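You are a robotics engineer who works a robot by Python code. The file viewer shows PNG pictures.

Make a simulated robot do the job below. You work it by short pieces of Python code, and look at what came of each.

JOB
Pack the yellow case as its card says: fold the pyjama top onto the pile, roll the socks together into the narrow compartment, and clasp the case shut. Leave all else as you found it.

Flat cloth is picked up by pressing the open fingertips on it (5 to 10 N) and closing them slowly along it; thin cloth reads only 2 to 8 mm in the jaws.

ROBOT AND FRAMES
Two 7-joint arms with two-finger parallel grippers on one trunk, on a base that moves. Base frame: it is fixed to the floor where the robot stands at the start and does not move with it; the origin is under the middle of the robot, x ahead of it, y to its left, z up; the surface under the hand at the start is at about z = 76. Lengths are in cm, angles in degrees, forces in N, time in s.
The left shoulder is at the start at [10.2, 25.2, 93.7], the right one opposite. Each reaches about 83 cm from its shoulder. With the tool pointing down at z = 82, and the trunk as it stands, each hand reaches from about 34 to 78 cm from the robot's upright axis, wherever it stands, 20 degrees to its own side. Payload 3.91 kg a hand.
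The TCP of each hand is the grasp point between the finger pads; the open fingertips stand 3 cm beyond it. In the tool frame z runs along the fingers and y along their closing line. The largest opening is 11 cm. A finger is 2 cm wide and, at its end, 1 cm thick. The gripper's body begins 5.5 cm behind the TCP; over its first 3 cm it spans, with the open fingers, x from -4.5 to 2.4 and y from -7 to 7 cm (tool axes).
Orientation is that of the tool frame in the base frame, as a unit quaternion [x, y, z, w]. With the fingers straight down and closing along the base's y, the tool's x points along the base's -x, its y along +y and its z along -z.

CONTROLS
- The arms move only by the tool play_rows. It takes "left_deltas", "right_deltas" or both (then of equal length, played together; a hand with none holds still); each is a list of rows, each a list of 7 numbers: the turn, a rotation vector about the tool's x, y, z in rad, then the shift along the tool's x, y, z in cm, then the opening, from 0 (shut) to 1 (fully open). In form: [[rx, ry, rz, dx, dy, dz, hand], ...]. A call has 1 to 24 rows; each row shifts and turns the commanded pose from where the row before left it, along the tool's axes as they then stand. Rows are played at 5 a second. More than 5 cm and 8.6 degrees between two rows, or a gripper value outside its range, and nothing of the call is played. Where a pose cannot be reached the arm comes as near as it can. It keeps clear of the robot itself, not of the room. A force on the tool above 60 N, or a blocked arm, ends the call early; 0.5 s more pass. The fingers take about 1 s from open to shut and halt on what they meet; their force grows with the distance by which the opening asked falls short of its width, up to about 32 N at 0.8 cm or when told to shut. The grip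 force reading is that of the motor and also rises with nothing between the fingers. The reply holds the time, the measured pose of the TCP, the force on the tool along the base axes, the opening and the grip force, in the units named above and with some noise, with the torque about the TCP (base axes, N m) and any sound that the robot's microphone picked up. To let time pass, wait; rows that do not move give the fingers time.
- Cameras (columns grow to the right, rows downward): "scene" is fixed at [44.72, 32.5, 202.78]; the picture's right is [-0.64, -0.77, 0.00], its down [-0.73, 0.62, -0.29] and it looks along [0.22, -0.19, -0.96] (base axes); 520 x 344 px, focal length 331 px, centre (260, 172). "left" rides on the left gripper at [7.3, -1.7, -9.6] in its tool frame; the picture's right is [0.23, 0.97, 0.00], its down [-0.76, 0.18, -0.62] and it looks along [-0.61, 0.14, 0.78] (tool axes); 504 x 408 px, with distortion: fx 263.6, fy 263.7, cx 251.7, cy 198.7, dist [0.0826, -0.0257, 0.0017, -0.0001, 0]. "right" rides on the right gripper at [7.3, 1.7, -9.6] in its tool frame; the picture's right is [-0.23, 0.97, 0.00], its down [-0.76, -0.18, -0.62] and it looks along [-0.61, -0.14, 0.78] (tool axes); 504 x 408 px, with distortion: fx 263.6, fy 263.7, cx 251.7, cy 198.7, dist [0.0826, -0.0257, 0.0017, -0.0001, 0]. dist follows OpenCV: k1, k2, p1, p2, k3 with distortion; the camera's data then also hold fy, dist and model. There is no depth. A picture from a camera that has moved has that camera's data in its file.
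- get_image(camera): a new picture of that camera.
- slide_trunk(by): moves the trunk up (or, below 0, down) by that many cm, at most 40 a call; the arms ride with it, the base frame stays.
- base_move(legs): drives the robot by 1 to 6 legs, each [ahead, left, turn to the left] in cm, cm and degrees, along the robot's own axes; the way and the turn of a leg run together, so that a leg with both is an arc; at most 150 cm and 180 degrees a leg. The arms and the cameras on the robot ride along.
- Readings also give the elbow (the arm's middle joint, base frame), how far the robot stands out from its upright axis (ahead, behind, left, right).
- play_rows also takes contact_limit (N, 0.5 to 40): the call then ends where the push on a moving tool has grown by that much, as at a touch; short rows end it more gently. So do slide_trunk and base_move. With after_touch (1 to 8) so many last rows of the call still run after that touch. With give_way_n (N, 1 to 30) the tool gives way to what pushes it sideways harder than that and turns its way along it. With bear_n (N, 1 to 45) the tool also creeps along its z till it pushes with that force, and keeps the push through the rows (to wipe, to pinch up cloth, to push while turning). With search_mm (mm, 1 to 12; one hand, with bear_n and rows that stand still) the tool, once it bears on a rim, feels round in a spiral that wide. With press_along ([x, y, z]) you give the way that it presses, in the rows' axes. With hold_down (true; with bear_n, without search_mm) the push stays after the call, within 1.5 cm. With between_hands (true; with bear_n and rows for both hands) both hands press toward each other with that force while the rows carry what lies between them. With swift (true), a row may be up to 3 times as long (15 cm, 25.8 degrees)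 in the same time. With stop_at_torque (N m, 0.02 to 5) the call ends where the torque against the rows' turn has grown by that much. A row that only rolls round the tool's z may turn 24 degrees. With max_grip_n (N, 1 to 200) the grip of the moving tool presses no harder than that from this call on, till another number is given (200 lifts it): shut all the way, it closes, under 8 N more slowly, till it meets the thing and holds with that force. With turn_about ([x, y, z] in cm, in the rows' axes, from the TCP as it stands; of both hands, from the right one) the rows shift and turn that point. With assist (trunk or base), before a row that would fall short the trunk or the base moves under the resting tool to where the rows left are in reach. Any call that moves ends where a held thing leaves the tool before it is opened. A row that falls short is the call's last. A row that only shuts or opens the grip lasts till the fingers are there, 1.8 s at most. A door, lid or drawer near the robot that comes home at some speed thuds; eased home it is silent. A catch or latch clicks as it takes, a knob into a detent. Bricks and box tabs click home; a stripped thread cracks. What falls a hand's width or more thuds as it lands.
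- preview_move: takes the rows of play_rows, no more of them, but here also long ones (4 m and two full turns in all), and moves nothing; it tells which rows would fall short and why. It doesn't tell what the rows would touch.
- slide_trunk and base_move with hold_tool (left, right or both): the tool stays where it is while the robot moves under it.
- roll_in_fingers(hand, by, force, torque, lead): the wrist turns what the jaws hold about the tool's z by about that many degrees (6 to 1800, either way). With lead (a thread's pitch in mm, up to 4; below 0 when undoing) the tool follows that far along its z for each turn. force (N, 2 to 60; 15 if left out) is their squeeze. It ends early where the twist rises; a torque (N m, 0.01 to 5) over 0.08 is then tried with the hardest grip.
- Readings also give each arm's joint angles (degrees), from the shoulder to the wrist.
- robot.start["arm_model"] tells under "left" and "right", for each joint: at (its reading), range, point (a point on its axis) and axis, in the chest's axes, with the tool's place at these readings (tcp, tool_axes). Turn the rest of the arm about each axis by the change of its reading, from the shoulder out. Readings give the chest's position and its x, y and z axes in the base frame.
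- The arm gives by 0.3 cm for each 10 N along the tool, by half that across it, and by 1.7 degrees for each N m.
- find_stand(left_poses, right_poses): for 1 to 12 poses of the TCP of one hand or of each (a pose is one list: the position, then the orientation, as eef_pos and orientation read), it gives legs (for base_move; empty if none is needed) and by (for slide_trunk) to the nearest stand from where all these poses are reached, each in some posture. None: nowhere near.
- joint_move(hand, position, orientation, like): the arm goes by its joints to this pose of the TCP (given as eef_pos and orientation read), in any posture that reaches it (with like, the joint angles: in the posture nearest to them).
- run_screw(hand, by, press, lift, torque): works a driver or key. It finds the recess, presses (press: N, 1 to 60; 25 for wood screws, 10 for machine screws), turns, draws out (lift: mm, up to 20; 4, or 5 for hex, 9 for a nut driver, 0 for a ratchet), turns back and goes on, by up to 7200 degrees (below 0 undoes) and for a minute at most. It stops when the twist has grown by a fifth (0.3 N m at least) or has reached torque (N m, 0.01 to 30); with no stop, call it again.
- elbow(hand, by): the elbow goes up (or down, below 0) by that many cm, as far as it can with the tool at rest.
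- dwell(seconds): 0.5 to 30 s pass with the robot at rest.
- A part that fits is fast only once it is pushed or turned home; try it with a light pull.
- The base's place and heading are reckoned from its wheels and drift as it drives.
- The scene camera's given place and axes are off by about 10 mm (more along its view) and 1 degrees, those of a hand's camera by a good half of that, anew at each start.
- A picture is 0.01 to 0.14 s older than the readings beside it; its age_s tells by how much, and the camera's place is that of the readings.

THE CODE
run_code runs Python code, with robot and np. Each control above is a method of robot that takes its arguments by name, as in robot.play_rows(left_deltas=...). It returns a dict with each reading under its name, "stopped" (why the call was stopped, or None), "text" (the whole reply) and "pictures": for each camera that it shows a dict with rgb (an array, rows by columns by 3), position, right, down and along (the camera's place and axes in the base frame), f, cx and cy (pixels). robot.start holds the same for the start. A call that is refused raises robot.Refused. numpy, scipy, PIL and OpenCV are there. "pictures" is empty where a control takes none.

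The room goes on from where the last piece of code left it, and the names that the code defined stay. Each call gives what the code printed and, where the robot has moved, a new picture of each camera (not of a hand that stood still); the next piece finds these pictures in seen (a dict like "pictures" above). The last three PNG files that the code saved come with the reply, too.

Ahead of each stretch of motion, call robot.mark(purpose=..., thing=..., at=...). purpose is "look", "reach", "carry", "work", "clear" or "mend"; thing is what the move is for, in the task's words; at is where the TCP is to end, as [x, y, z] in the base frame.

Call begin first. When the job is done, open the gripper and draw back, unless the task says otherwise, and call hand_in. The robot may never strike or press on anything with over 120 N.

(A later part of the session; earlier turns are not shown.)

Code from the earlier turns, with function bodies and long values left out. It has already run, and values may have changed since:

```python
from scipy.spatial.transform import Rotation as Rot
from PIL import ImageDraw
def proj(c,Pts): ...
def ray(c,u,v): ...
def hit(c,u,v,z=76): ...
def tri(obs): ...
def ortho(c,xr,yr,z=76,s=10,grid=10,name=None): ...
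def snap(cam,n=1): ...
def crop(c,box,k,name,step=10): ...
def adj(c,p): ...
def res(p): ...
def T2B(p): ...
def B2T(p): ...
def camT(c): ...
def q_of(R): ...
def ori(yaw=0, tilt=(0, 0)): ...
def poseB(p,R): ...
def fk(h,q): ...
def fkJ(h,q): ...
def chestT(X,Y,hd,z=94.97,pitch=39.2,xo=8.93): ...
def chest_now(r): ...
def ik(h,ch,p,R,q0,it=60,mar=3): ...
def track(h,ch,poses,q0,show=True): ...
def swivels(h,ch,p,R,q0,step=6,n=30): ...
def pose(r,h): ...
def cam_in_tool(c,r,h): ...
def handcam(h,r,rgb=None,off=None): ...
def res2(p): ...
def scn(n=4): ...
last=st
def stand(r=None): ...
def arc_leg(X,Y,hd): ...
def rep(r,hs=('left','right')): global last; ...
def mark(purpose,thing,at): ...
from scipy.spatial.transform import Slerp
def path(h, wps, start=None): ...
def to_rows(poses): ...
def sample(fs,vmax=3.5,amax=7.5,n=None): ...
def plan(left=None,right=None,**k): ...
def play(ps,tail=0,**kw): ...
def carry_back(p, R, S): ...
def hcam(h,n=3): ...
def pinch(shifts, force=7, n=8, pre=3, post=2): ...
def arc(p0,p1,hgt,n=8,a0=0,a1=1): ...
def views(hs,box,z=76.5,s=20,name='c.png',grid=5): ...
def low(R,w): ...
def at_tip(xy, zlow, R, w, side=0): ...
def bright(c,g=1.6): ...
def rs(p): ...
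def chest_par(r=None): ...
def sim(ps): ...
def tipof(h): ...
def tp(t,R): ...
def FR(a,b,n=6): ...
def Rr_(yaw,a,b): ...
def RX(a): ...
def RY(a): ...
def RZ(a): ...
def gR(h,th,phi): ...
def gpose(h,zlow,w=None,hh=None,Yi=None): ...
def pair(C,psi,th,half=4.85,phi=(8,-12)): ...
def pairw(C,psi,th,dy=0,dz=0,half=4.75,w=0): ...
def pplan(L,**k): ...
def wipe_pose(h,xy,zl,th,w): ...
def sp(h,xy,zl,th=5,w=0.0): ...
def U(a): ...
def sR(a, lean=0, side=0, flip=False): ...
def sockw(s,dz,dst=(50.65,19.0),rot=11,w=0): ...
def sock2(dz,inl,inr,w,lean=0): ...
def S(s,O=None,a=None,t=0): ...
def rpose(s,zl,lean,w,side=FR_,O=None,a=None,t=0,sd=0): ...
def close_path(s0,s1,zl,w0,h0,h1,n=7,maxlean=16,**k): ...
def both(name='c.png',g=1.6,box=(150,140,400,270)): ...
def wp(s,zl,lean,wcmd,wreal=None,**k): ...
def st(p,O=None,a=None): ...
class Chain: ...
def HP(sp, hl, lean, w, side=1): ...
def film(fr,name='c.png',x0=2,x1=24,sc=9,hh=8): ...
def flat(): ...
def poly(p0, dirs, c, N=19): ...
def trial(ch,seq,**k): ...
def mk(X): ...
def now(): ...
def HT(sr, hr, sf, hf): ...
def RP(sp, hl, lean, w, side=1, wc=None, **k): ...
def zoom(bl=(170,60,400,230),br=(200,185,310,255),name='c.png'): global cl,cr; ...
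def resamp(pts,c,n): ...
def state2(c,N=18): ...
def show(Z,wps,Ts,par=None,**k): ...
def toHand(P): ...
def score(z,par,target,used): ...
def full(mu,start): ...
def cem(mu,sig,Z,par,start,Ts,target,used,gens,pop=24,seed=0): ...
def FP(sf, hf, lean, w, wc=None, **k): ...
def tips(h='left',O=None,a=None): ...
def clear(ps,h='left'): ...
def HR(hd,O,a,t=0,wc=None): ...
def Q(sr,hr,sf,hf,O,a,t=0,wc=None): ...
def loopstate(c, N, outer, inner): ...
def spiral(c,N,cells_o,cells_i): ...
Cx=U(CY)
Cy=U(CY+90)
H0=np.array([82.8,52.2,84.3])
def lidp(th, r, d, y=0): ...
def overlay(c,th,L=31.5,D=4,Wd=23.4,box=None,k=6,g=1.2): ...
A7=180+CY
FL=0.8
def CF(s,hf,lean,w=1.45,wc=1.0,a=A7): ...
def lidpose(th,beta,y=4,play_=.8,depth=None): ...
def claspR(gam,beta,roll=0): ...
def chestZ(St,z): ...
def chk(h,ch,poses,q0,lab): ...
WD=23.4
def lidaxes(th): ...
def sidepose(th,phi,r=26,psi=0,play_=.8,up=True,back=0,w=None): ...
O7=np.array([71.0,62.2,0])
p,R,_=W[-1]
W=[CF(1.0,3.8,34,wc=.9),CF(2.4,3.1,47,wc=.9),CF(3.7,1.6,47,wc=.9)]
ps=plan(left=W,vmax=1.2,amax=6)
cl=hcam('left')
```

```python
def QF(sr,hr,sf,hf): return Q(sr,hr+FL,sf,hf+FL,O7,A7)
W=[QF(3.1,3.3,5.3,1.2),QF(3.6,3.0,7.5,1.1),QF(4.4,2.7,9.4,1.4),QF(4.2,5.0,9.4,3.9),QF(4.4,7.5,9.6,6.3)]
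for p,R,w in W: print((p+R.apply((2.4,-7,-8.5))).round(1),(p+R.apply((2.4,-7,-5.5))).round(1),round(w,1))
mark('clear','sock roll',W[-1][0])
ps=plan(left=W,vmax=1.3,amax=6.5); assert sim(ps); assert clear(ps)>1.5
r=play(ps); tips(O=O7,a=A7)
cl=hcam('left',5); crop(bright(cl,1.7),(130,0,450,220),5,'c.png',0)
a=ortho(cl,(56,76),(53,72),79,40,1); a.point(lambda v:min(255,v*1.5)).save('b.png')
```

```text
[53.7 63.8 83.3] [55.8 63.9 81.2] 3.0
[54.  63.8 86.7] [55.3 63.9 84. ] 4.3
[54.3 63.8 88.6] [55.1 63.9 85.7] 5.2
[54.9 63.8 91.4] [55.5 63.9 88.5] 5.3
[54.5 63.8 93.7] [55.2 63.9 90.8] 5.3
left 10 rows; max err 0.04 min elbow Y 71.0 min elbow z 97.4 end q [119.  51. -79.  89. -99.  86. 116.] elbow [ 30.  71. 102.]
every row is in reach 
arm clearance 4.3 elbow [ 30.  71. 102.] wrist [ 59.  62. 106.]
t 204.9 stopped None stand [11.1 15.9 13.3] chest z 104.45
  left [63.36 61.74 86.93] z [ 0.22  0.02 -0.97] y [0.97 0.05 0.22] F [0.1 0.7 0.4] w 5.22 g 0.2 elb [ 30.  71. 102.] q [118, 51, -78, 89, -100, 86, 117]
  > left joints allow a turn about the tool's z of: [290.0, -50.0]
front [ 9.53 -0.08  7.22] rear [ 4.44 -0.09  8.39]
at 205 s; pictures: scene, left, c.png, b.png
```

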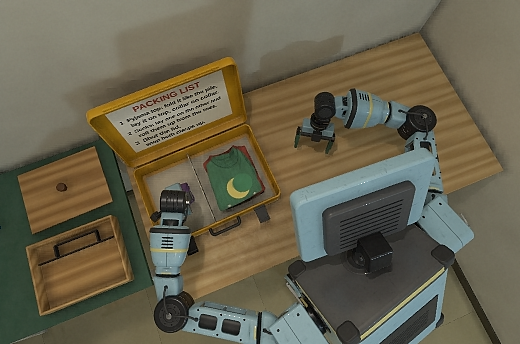

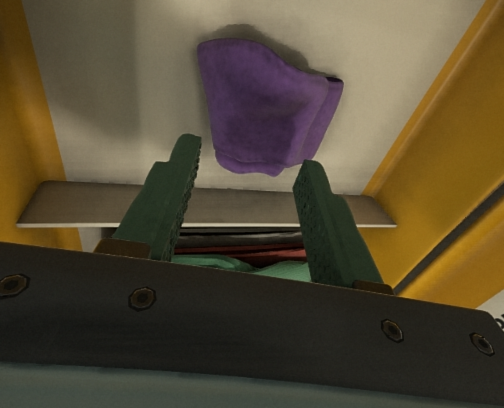

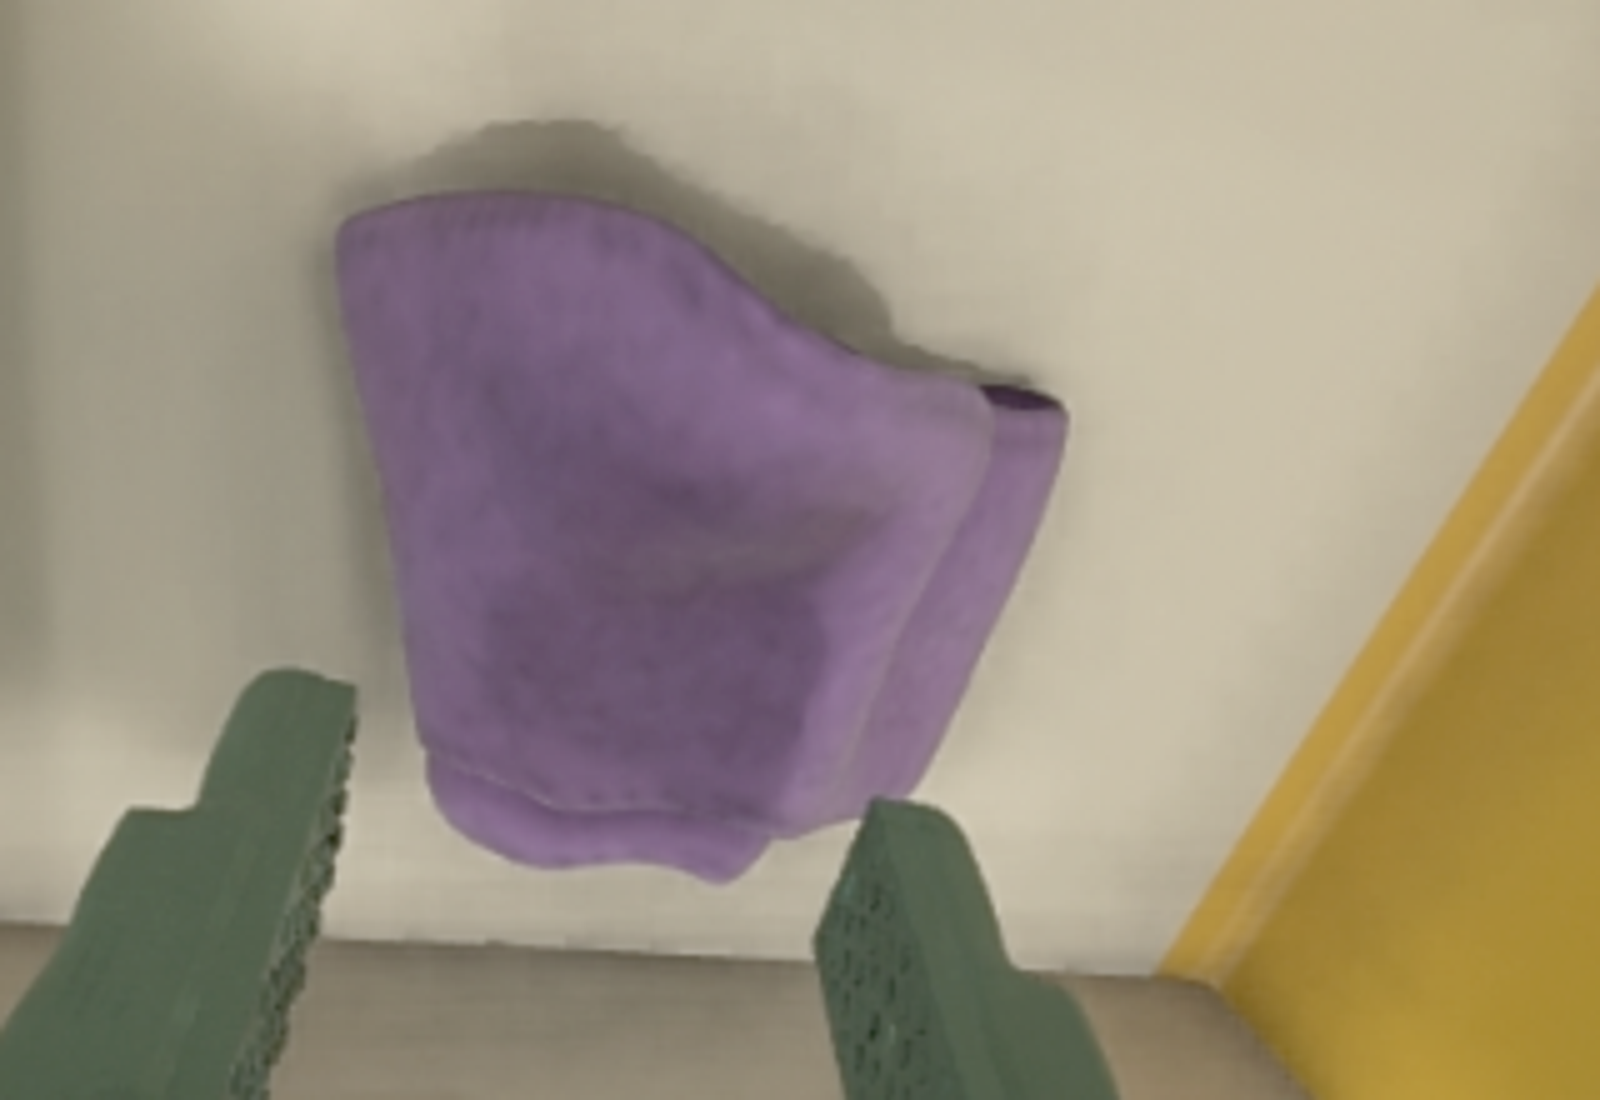

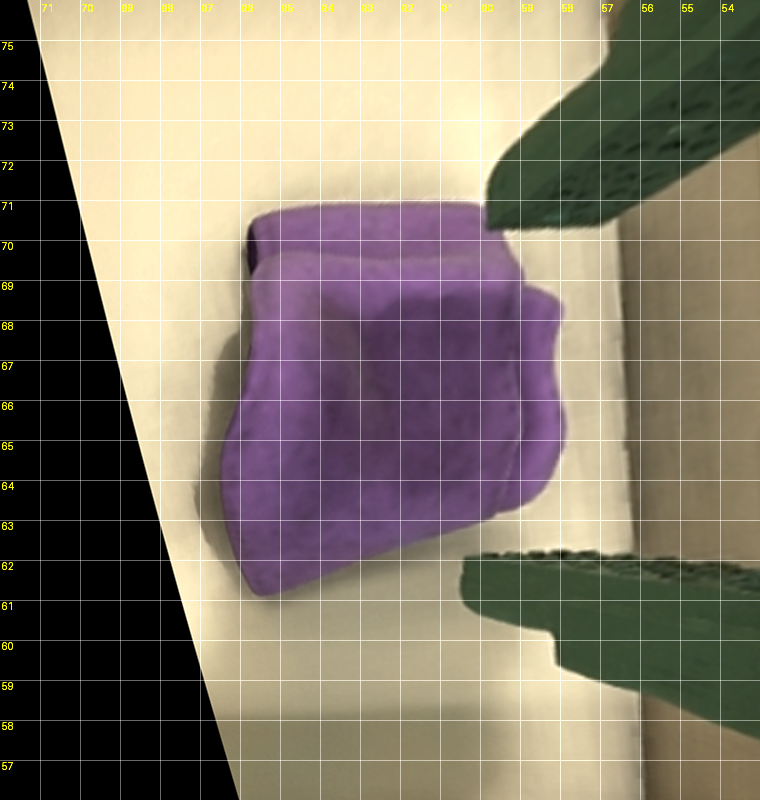

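```python
print([st(hit(cl,*uv,z),O7,A7) for uv,z in [((205,90),79.3),((199,45),79.3),((215,148),79.3),((330,125),77.7),((343,82),77.7),((312,158),77.7),((312,118),79.8)]])
def SQ(sr,sf,h,t=.6,lean=0): return HR([(sr+sf)/2,h+FL,lean,sf-sr],O7,A7,t)
W=[SQ(0.6,9.6,6.3,lean=6),SQ(-1.3,9.7,4.3),SQ(-1.3,9.7,.55)]
mark('reach','sock roll',W[-1][0])
ps=plan(left=W,vmax=1.6,amax=6); assert sim(ps); r=play(ps); tips(O=O7,a=A7)
assert abs(B2T(last['left_contact_force'])[2])<4
W=[SQ(-.5,8.2,.55),SQ(.3,6.7,.65),SQ(.9,5.5,.8)]
mark('work','sock roll: firm it up',W[-1][0])
ps=plan(left=W,n=6); r=play(ps,tail=1); tips(O=O7,a=A7)
cl=hcam('left',5); crop(bright(cl,1.7),(90,0,450,260),4,'c.png',0)
```

```text
[array([9.09, 1.74, 3.1 ]), array([9.64, 3.92, 3.1 ]), array([ 7.99, -1.94,  3.1 ]), array([-0.98,  0.14,  1.5 ]), array([-0.52,  3.25,  1.5 ]), array([-0.66, -2.88,  1.5 ]), array([1.99, 1.24, 3.6 ])]
left 6 rows; max err 0.03 min elbow Y 66.4 min elbow z 99.8 end q [116.  38. -82.  64. -97.  90. 105.] elbow [ 36.  66. 100.]
every row is in reach 
t 206.5 stopped None stand [11.1 15.9 13.3] chest z 104.45
  left [66.77 62.62 80.62] z [ 0. -0. -1.] y [1.   0.04 0.  ] F [-0.2  0.5  0.2] w 11.01 g 0.2 elb [ 36.  66. 100.] q [116, 38, -81, 64, -98, 90, 105]
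  > left joints allow a turn about the tool's z of: [270.0, -70.0]
front [9.7  0.62 1.39] rear [-1.31  0.59  1.45]
t 208.4 stopped None stand [11.1 15.9 13.3] chest z 104.45
  left [67.81 62.62 80.79] z [ 0.    0.01 -1.  ] y [1.   0.04 0.  ] F [-0.2  0.7  0.1] w 4.54 g 0.1 elb [ 37.  65. 100.] q [116, 35, -81, 60, -98, 91, 104]
  > left joints allow a turn about the tool's z of: [270.0, -70.0]
front [5.44 0.6  1.59] rear [0.9  0.58 1.59]
at 208 s; pictures: scene, left, c.png
```

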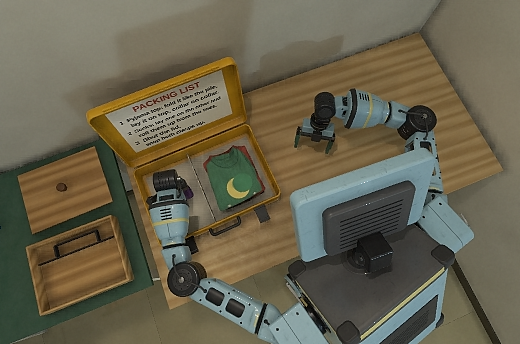

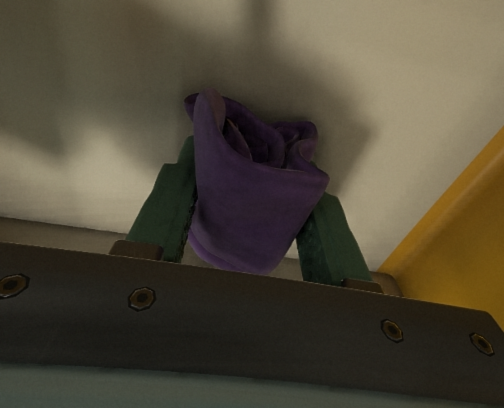

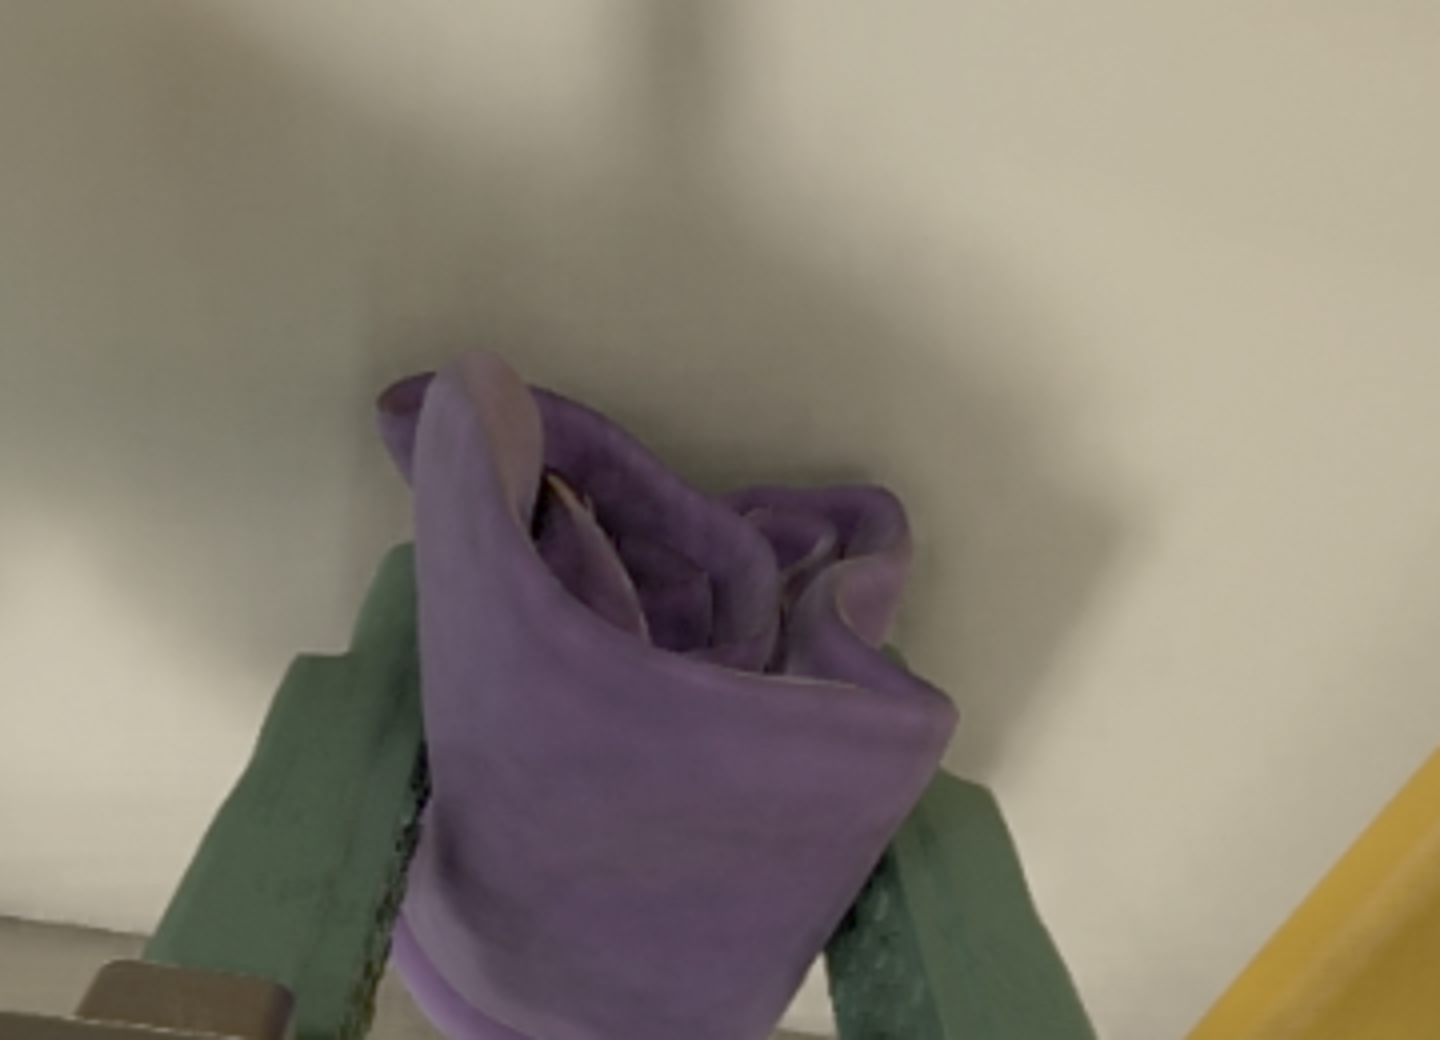

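```python
W=[SQ(.4,6.4,.8),SQ(-.3,7.6,.8),SQ(-1.0,8.6,1.0)]
mark('clear','sock roll',SQ(0.5,10,9.5,lean=10)[0])
ps=plan(left=W,n=5); r=play(ps)
W=[SQ(-1.0,8.7,4),SQ(-.8,8.9,7,lean=3),SQ(1.0,10.6,9.5,lean=10)]
ps=plan(left=W,vmax=2.0); assert sim(ps); r=play(ps); tips(O=O7,a=A7)
cl=hcam('left',5); crop(bright(cl,1.7),(130,0,420,200),5,'c.png',0)
a=ortho(cl,(56,76),(53,72),79.5,40,1); a.point(lambda v:min(255,v*1.5)).save('b.png')
```

```text
t 209.9 stopped None stand [11.1 15.9 13.3] chest z 104.45
  left [67.18 62.62 81.  ] z [-0. -0. -1.] y [ 1.    0.05 -0.  ] F [0.  0.5 0.3] w 9.54 g 0.0 elb [ 37.  66. 100.] q [116, 37, -81, 62, -98, 91, 105]
  > left joints allow a turn about the tool's z of: [270.0, -70.0]
left 5 rows; max err 0.04 min elbow Y 66.0 min elbow z 99.9 end q [121.  47. -77.  82. -97.  91. 113.] elbow [ 32.  70. 103.]
every row is in reach 
t 211.3 stopped None stand [11.1 15.9 13.3] chest z 104.4
  left [64.68 62.56 89.48] z [ 0.17  0.01 -0.98] y [0.98 0.05 0.17] F [-0.2  0.   0.7] w 9.54 g 0.2 elb [ 32.  70. 103.] q [122, 48, -79, 81, -96, 90, 113]
  > left joints allow a turn about the tool's z of: [280.0, -60.0]
front [10.47  0.63  9.5 ] rear [ 1.07  0.66 11.15]
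at 211 s; pictures: scene, left, c.png, b.png
```

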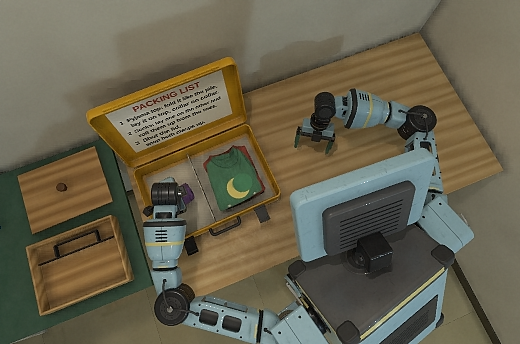

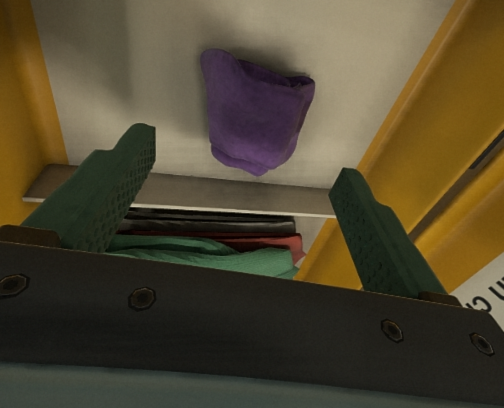

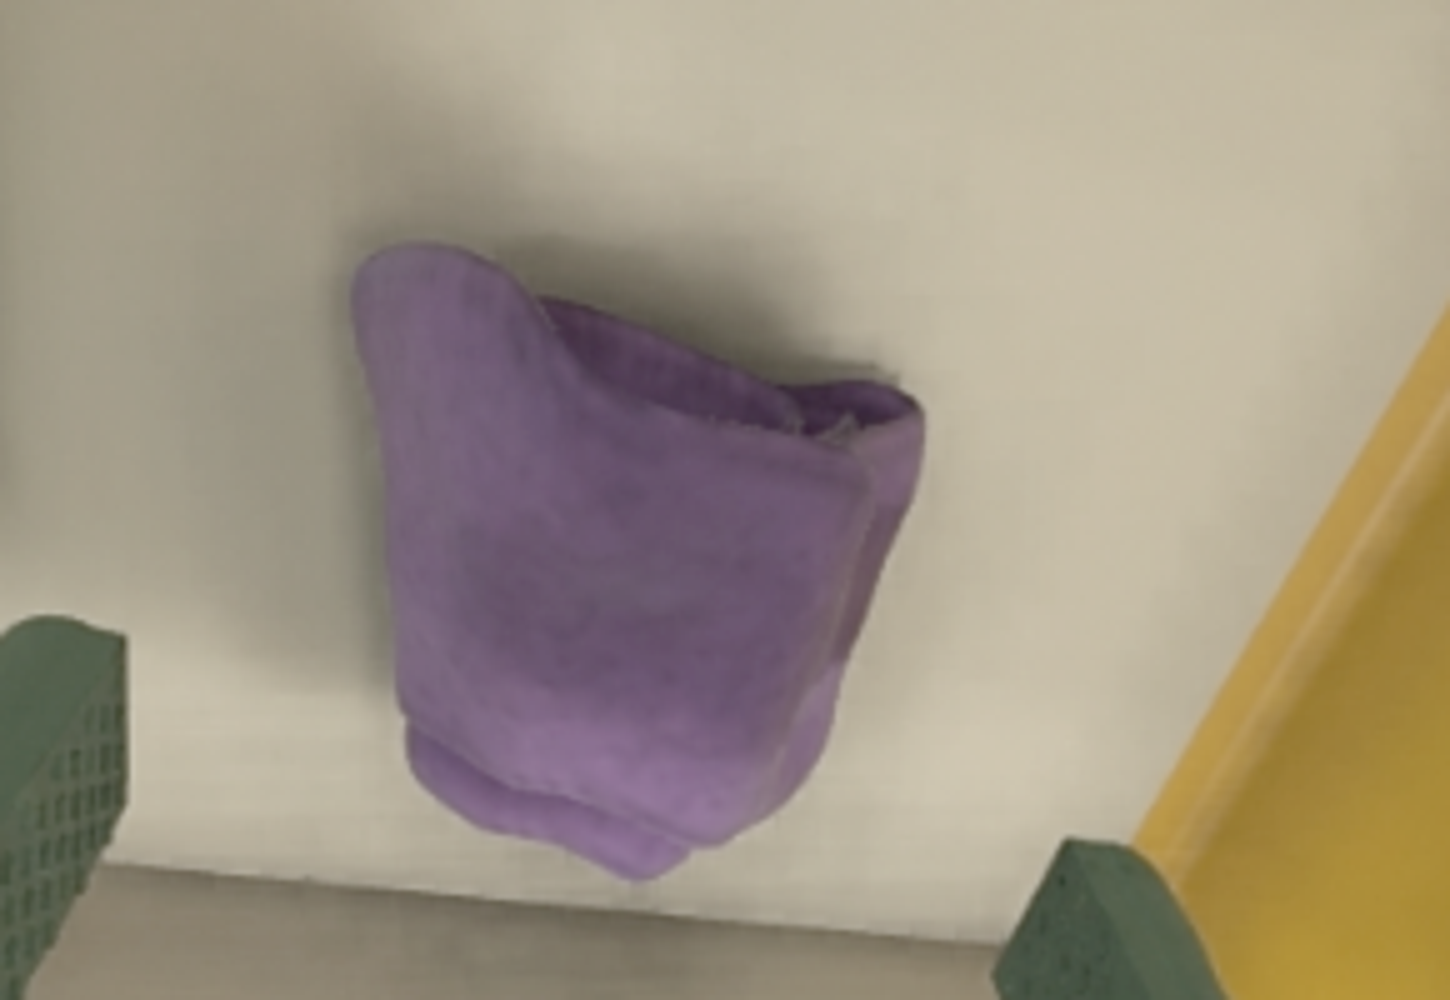

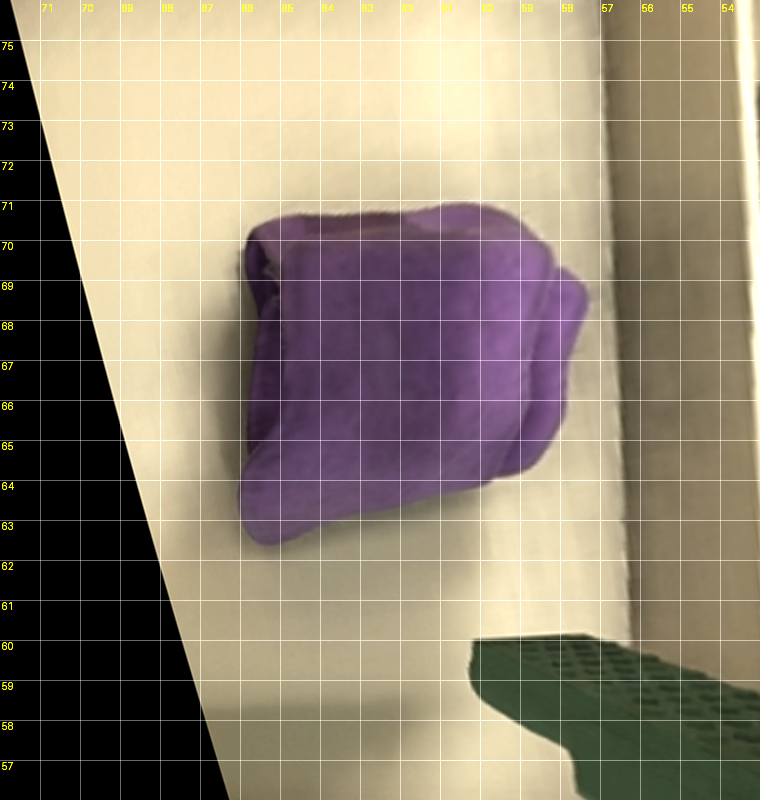

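```python
def CR(gam,beta):  # fingers toward heading gam, pitched down by beta, camera on top
    return RZ(gam)*RY(-(90-beta))*ori(180)
RcL=CR(-22,36); print(RcL.as_matrix().round(2))
pL=tp([42.0,65.8,84.5],RcL)
pl,Rl=pose(last,'left'); pr,Rr=pose(last,'right')
sl=Slerp([0,1],Rot.concatenate([Rl,RcL]))
WL=[(np.array([59,63.5,94.5]),sl(.2),7,.25),(np.array([48,66,94.]),sl(.62),3,.62),(pL,RcL,0,1.)]
pP,RP_,wP=sidepose(101,35,up=False,back=8,w=7.5); pP=pP-[0.8,0,0]
sr=Slerp([0,1],Rot.concatenate([Rr,RP_])); print(pP,np.degrees((Rr.inv()*RP_).magnitude()))
WR=[(np.array([72,11,97.]),sr(.45),9,.45),(pP,RP_,7.5,1.)]
ps=plan(left=WL,right=WR,vmax=3.2,amax=7.5); print(sim(ps)); clear(ps)
for p,R,w in ps['right'][::2]: print(p.round(0),(p+R.apply([10,2,-10])).round(0),(p+R.apply([0,0,-19])).round(0))
```

```text
[[ 0.54 -0.37  0.75]
 [-0.22 -0.93 -0.3 ]
 [ 0.81 -0.   -0.59]]
[ 86.87883669  21.41802276 110.12119429] 108.99613931230981
left 17 rows; max err 0.04 min elbow Y 70.1 min elbow z 103.2 end q [ 121.  114. -100.  129.  -65.   31.  -40.] elbow [ -5.  71. 103.]
right 17 rows; max err 0.01 min elbow Y -24.9 min elbow z 101.3 end q [129.  36. -82.  75. 108. -18.  -8.] elbow [ 56. -17. 106.]
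every row is in reach 
True
arm clearance 15.6 elbow [ -5.  71. 103.] wrist [25. 72. 97.]
[66.  9. 85.] [76. -0. 91.] [ 72.   5. 103.]
[67.  9. 89.] [75. -2. 92.] [ 73.   1. 105.]
[69. 10. 92.] [75. -3. 94.] [ 74.  -1. 107.]
[71. 10. 95.] [74. -3. 94.] [ 74.  -3. 108.]
[72. 11. 98.] [74. -3. 95.] [ 74.  -4. 109.]
[ 75.  12. 100.] [74. -1. 96.] [ 74.  -4. 110.]
[ 78.  14. 103.] [74.  2. 98.] [ 75.  -3. 110.]
[ 81.  17. 106.] [75.  6. 99.] [ 75.  -0. 111.]
[ 85.  20. 109.] [ 77.  11. 101.] [ 76.   3. 112.]
at 211 s; pictures: scene
```

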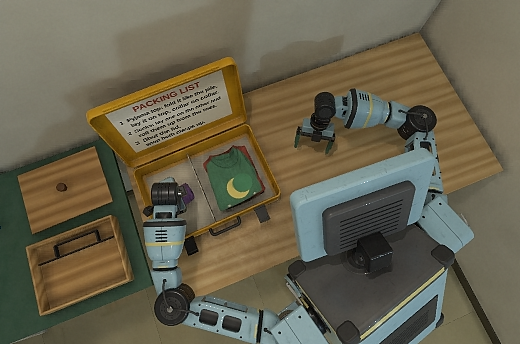

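```python
mark('reach','lid of the yellow case',sidepose(101,35,up=False)[0])
r=play(ps)
cr=hcam('right',4); cl=hcam('left',4); cs=scn()
overlay(cr,101,L=32,box=np.array((0,0,504,300)),k=3,g=1.4).save('c.png')
overlay(cl,101,L=32,box=np.array((0,0,504,300)),k=3,g=1.4).save('b.png')
```

```text
t 215.2 stopped None stand [11.1 15.9 13.3] chest z 104.44
  left [39.74 66.7  86.26] z [ 0.75 -0.3  -0.59] y [-0.38 -0.93 -0.  ] F [0.3 0.3 0.3] w 0.0 g 25.0 elb [ -5.  71. 103.] q [122, 114, -100, 129, -65, 31, -40]
  right [ 86.91  21.34 110.18] z [ 0.52  0.85 -0.11] y [-0.83  0.53  0.15] F [-0.9  0.  -0.9] w 7.49 g 0.0 elb [ 56. -17. 106.] q [129, 36, -82, 75, 109, -18, -9]
  > left joints allow a turn about the tool's z of: [140.0, -330.0]
  > right joints allow a turn about the tool's z of: [220.0, -170.0]
at 215 s; pictures: scene, right, left, c.png, b.png
```

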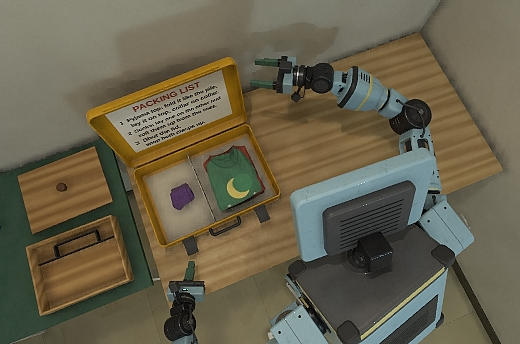

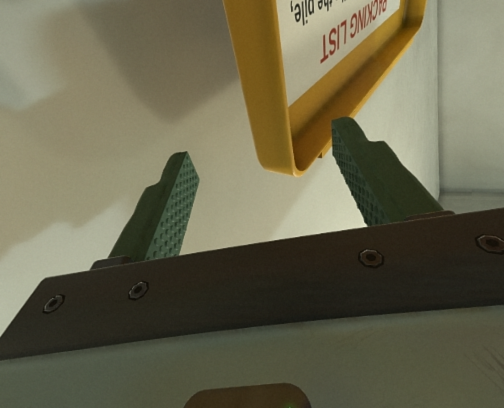

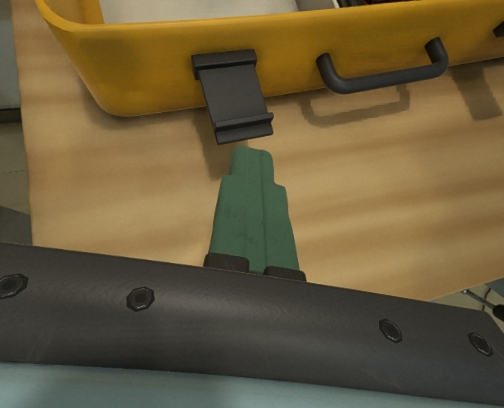

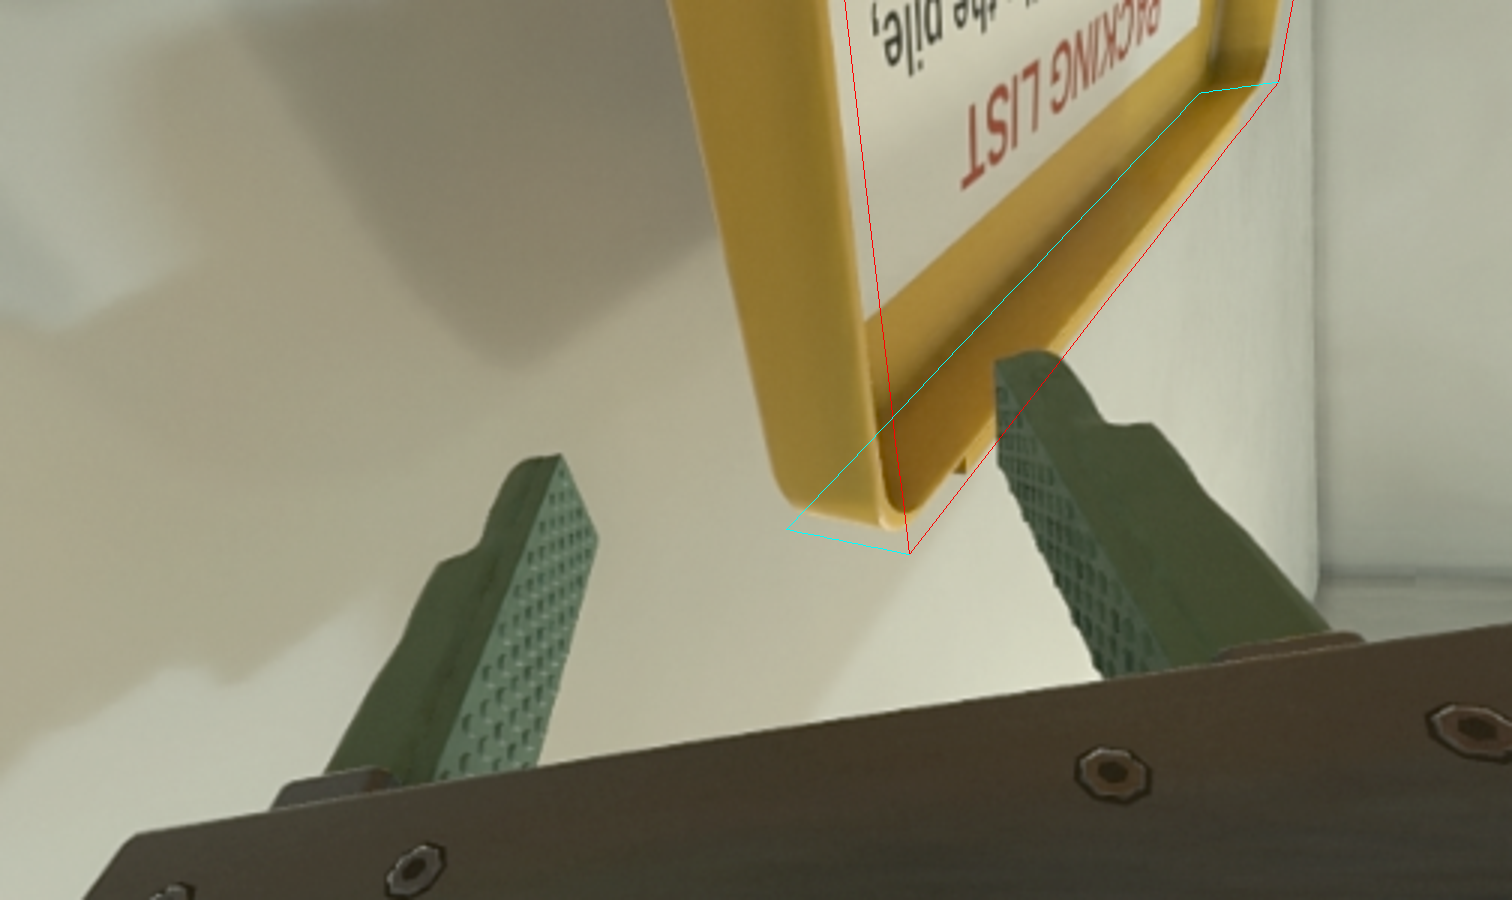

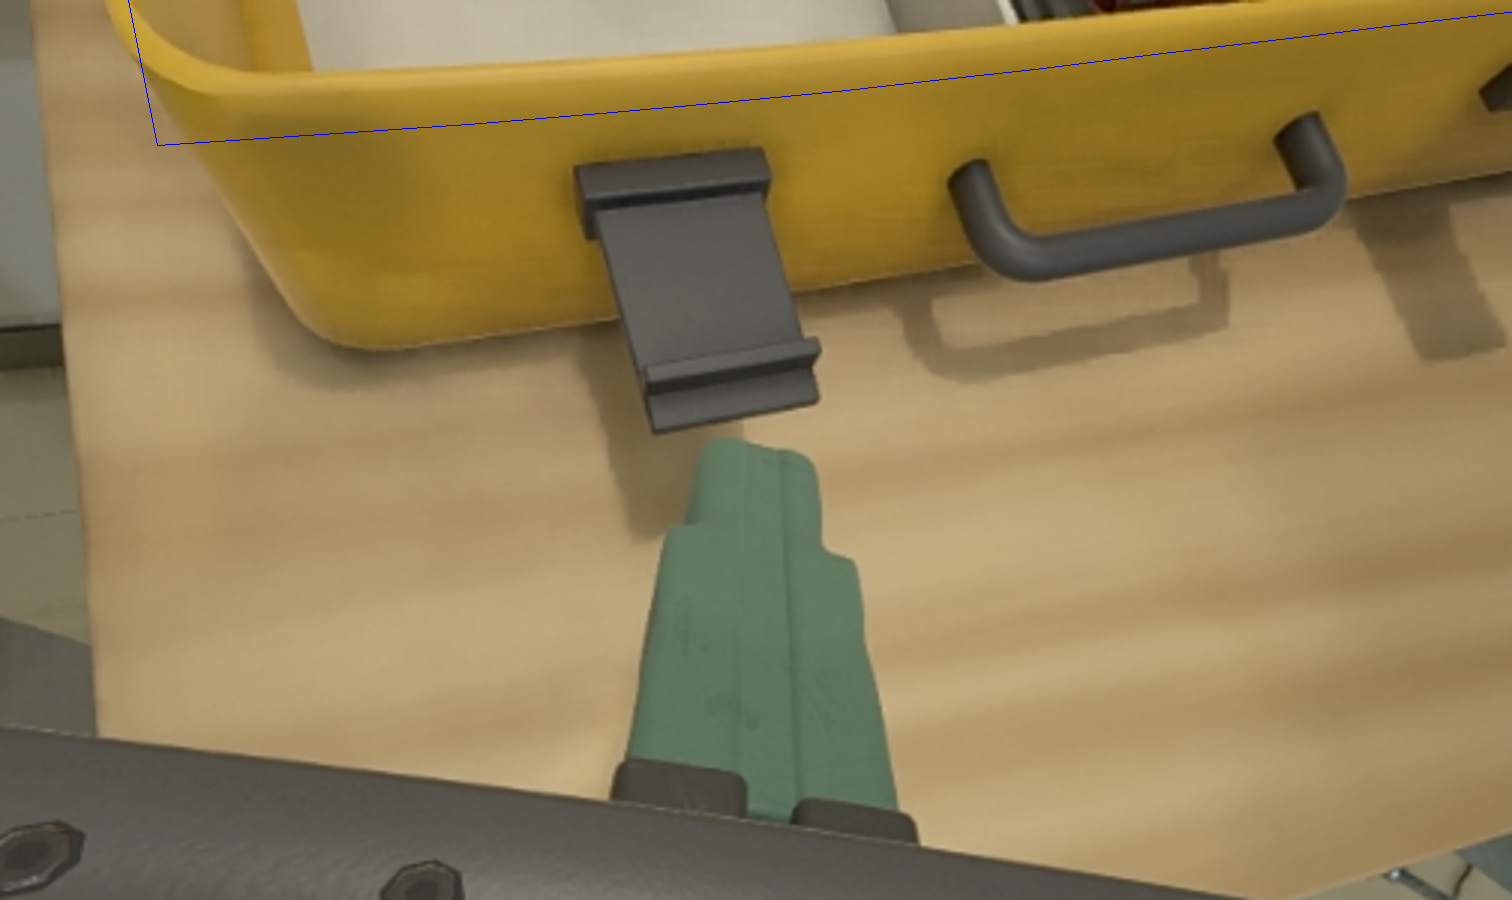

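```python
for n_,l_,s_ in [('tip L',(218,144.3),(188.5,255.5)),('tip R',(272.7,134),(198,251)),('block L',(191.7,55.7),(182,240)),('block R',(254.7,49.3),(193,235.5))]:
    p,e=tri([(cl,*l_),(cs,*s_)]); print(n_,p.round(2),np.round(e,2))
print('foot',[hit(cl,*uv,76.2).round(2) for uv in[(126.7,116.3),(263,97.7),(470,64)]])
def onplane(c,uv,p0,n): d=ray(c,*uv); return c['position']+d*((p0-c['position'])@n)/(d@n)
for xf in (31.3,31.7,32.0):
    P0=H0-xf*Cx; print(xf,'wall',P0.round(2),'rim outer',[onplane(cl,uv,P0,Cx).round(2) for uv in[(80,32),(333,15)]],'block top',onplane(cl,(191.7,55.7),P0,Cx).round(2),'foot',onplane(cl,(263,97.7),P0,Cx).round(2))
for z in (80.6,81,81.4,81.8): print(z,[hit(cl,*uv,z).round(2) for uv in[(218,144.3),(272.7,134),(199,70.7),(253.3,64.7)]])
# lid side edges seen from the right camera, on the plane of the right side wall
P0=H0-WD*Cy
for n_,uv in [('rim',(277,2)),('rim',(292,150)),('outer',(223,2)),('outer',(257,155))]:
    p=onplane(cr,uv,P0,Cy); q=p-H0; print(n_,p.round(1),'ang %.1f'%np.degrees(np.arctan2(q[2],-q@Cx)),'r %.1f'%np.hypot(q[2],q@Cx),'d@102 %.2f'%(q@lidaxes(102)[1]))
a=crop(bright(cs,1.3),(215,40,310,110),10,'c.png',10); d=ImageDraw.Draw(a); pr,Rr=pose(last,'right')
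for sg in (1,-1):
    u=(proj(cs,pr+Rr.apply([0,sg*3.75,3]))-[215,40]+.5)*10; d.ellipse([u[0]-4,u[1]-4,u[0]+4,u[1]+4],fill='red')
for r_ in (20,26,30):
  for dd in (0,4):
    u=(proj(cs,lidp(102,r_,dd,-WD))-[215,40]+.5)*10; d.ellipse([u[0]-4,u[1]-4,u[0]+4,u[1]+4],fill='blue')
a.save('c.png')
```

```text
tip L [44.88 66.46 80.95] [0.19 0.19]
tip R [45.01 62.68 81.15] [0.08 0.08]
block L [50.75 66.83 82.08] [0.29 0.29]
block R [50.79 62.56 82.21] [0.24 0.24]
foot [array([50.82, 72.56, 76.2 ]), array([51.22, 60.63, 76.2 ]), array([52.09, 36.01, 76.2 ])]
31.3 wall [51.53 50.73 84.3 ] rim outer [array([50.5 , 72.7 , 84.44]), array([51.21, 57.68, 84.27])] block top [50.76 67.1  82.25] foot [51.06 60.73 76.44]
31.7 wall [51.14 50.71 84.3 ] rim outer [array([50.1 , 72.59, 84.83]), array([50.79, 58.02, 84.66])] block top [50.36 67.17 82.7 ] foot [50.65 60.99 77.07]
32.0 wall [50.84 50.69 84.3 ] rim outer [array([49.81, 72.52, 85.11]), array([50.48, 58.29, 84.95])] block top [50.06 67.22 83.04] foot [50.34 61.18 77.54]
80.6 [array([45.19, 66.54, 80.6 ]), array([45.36, 62.5 , 80.6 ]), array([50.99, 66.6 , 80.6 ]), array([51.13, 62.47, 80.6 ])]
81 [array([45. , 66.6, 81. ]), array([45.16, 62.66, 81.  ]), array([50.66, 66.67, 81.  ]), array([50.8 , 62.64, 81.  ])]
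81.4 [array([44.81, 66.67, 81.4 ]), array([44.97, 62.82, 81.4 ]), array([50.33, 66.73, 81.4 ]), array([50.47, 62.8 , 81.4 ])]
81.8 [array([44.62, 66.74, 81.8 ]), array([44.78, 62.99, 81.8 ]), array([50. , 66.8, 81.8]), array([50.13, 62.97, 81.8 ])]
rim [ 88.   29.  104.1] ang 101.7 r 20.2 d@102 -0.10
rim [ 89.9  29.1 112.6] ang 102.1 r 28.9 d@102 0.03
outer [ 91.4  29.2 102.8] ang 112.0 r 20.0 d@102 3.46
outer [ 93.5  29.3 112.8] ang 108.6 r 30.1 d@102 3.44
at 215 s; pictures: c.png
```

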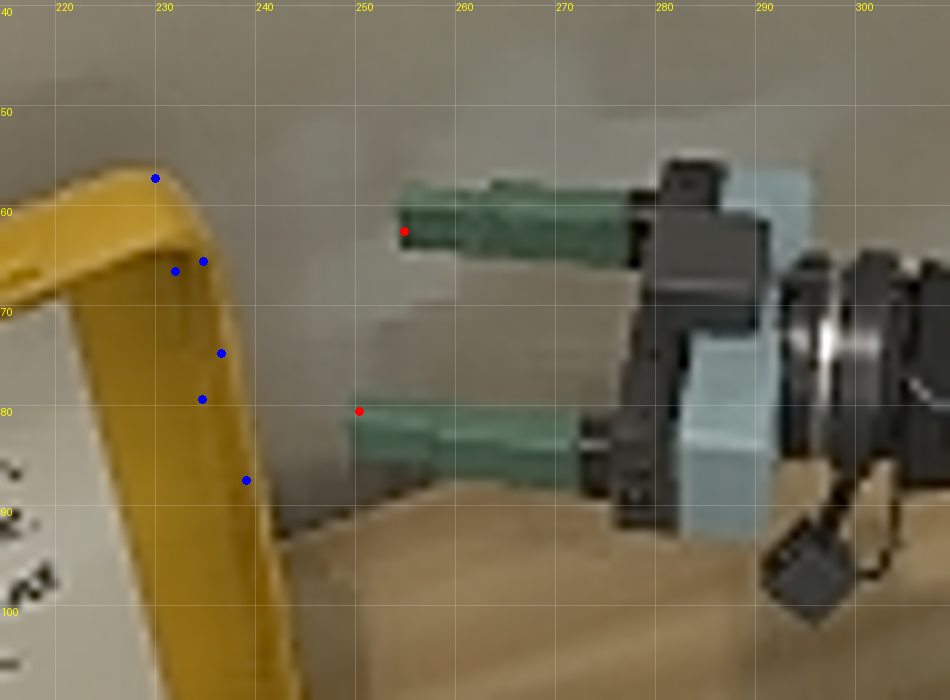

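```python
DD=3.5; LL=31.3
def phi_of(th): return np.interp(th,[5,30,55,80,102],[-30,-12,8,25,35])
def SP(th,**k): return sidepose(th,phi_of(th),up=False,**k)
pG,RG,wG=SP(102); print(pG,wG)
pA=sidepose(102,35,up=False,play_=2.6)
W=[(pA[0]-RG.apply([0,0,4]),RG,7.0),pA,(pG,RG,wG)]
ps=plan(right=W,vmax=1.8); assert sim(ps); r=play(ps)
f0=B2T(last['right_contact_force']); assert np.linalg.norm(f0)<5 and not r['stopped']
cr=hcam('right'); crop(bright(cr,1.4),(120,40,420,260),4,'b.png',0)
ths=[100.5,98,94.5,90.5,86,81.5,77,72,67,62,57]
seq=[(*pose(last,'right'),wG)]+[SP(t) for t in ths]
mark('work','lid: shut it',SP(6)[0])
assert sim({'right':seq}); r=play({'right':seq},tail=1)
cr=hcam('right'); overlay(cr,56,L=LL,D=DD,box=np.array((0,0,504,300)),k=3,g=1.4).save('c.png')
```

```text
[ 90.68643888  28.90330556 109.43966685] 3.9538203731870025
right 6 rows; max err 0.04 min elbow Y -16.9 min elbow z 105.3 end q [126.  19. -76.  53. 113. -23. -20.] elbow [ 58.  -7. 105.]
every row is in reach 
t 216.9 stopped None stand [11.1 15.9 13.3] chest z 104.43
  right [ 90.76  28.96 109.38] z [ 0.53  0.84 -0.12] y [-0.82  0.54  0.17] F [ 0.2  0.1 -0.5] w 3.9 g 0.2 elb [ 58.  -7. 105.] q [126, 19, -75, 53, 111, -23, -19]
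  > right joints allow a turn about the tool's z of: [220.0, -150.0]
right 11 rows; max err 0.02 min elbow Y -15.7 min elbow z 92.7 end q [ 99.  32. -50.  96. 115. -28. -72.] elbow [ 55. -16.  93.]
every row is in reach 
t 219.7 stopped None stand [11.1 15.9 13.3] chest z 104.49
  right [ 71.06  27.41 106.97] z [0.09 0.99 0.09] y [-0.83  0.12 -0.54] F [-2.  -0.6 -1.3] w 4.26 g 1.0 elb [ 55. -16.  93.] q [99, 32, -50, 96, 115, -28, -72]
  > right joints allow a turn about the tool's z of: [280.0, -100.0]
at 220 s; pictures: scene, right, b.png, c.png
```

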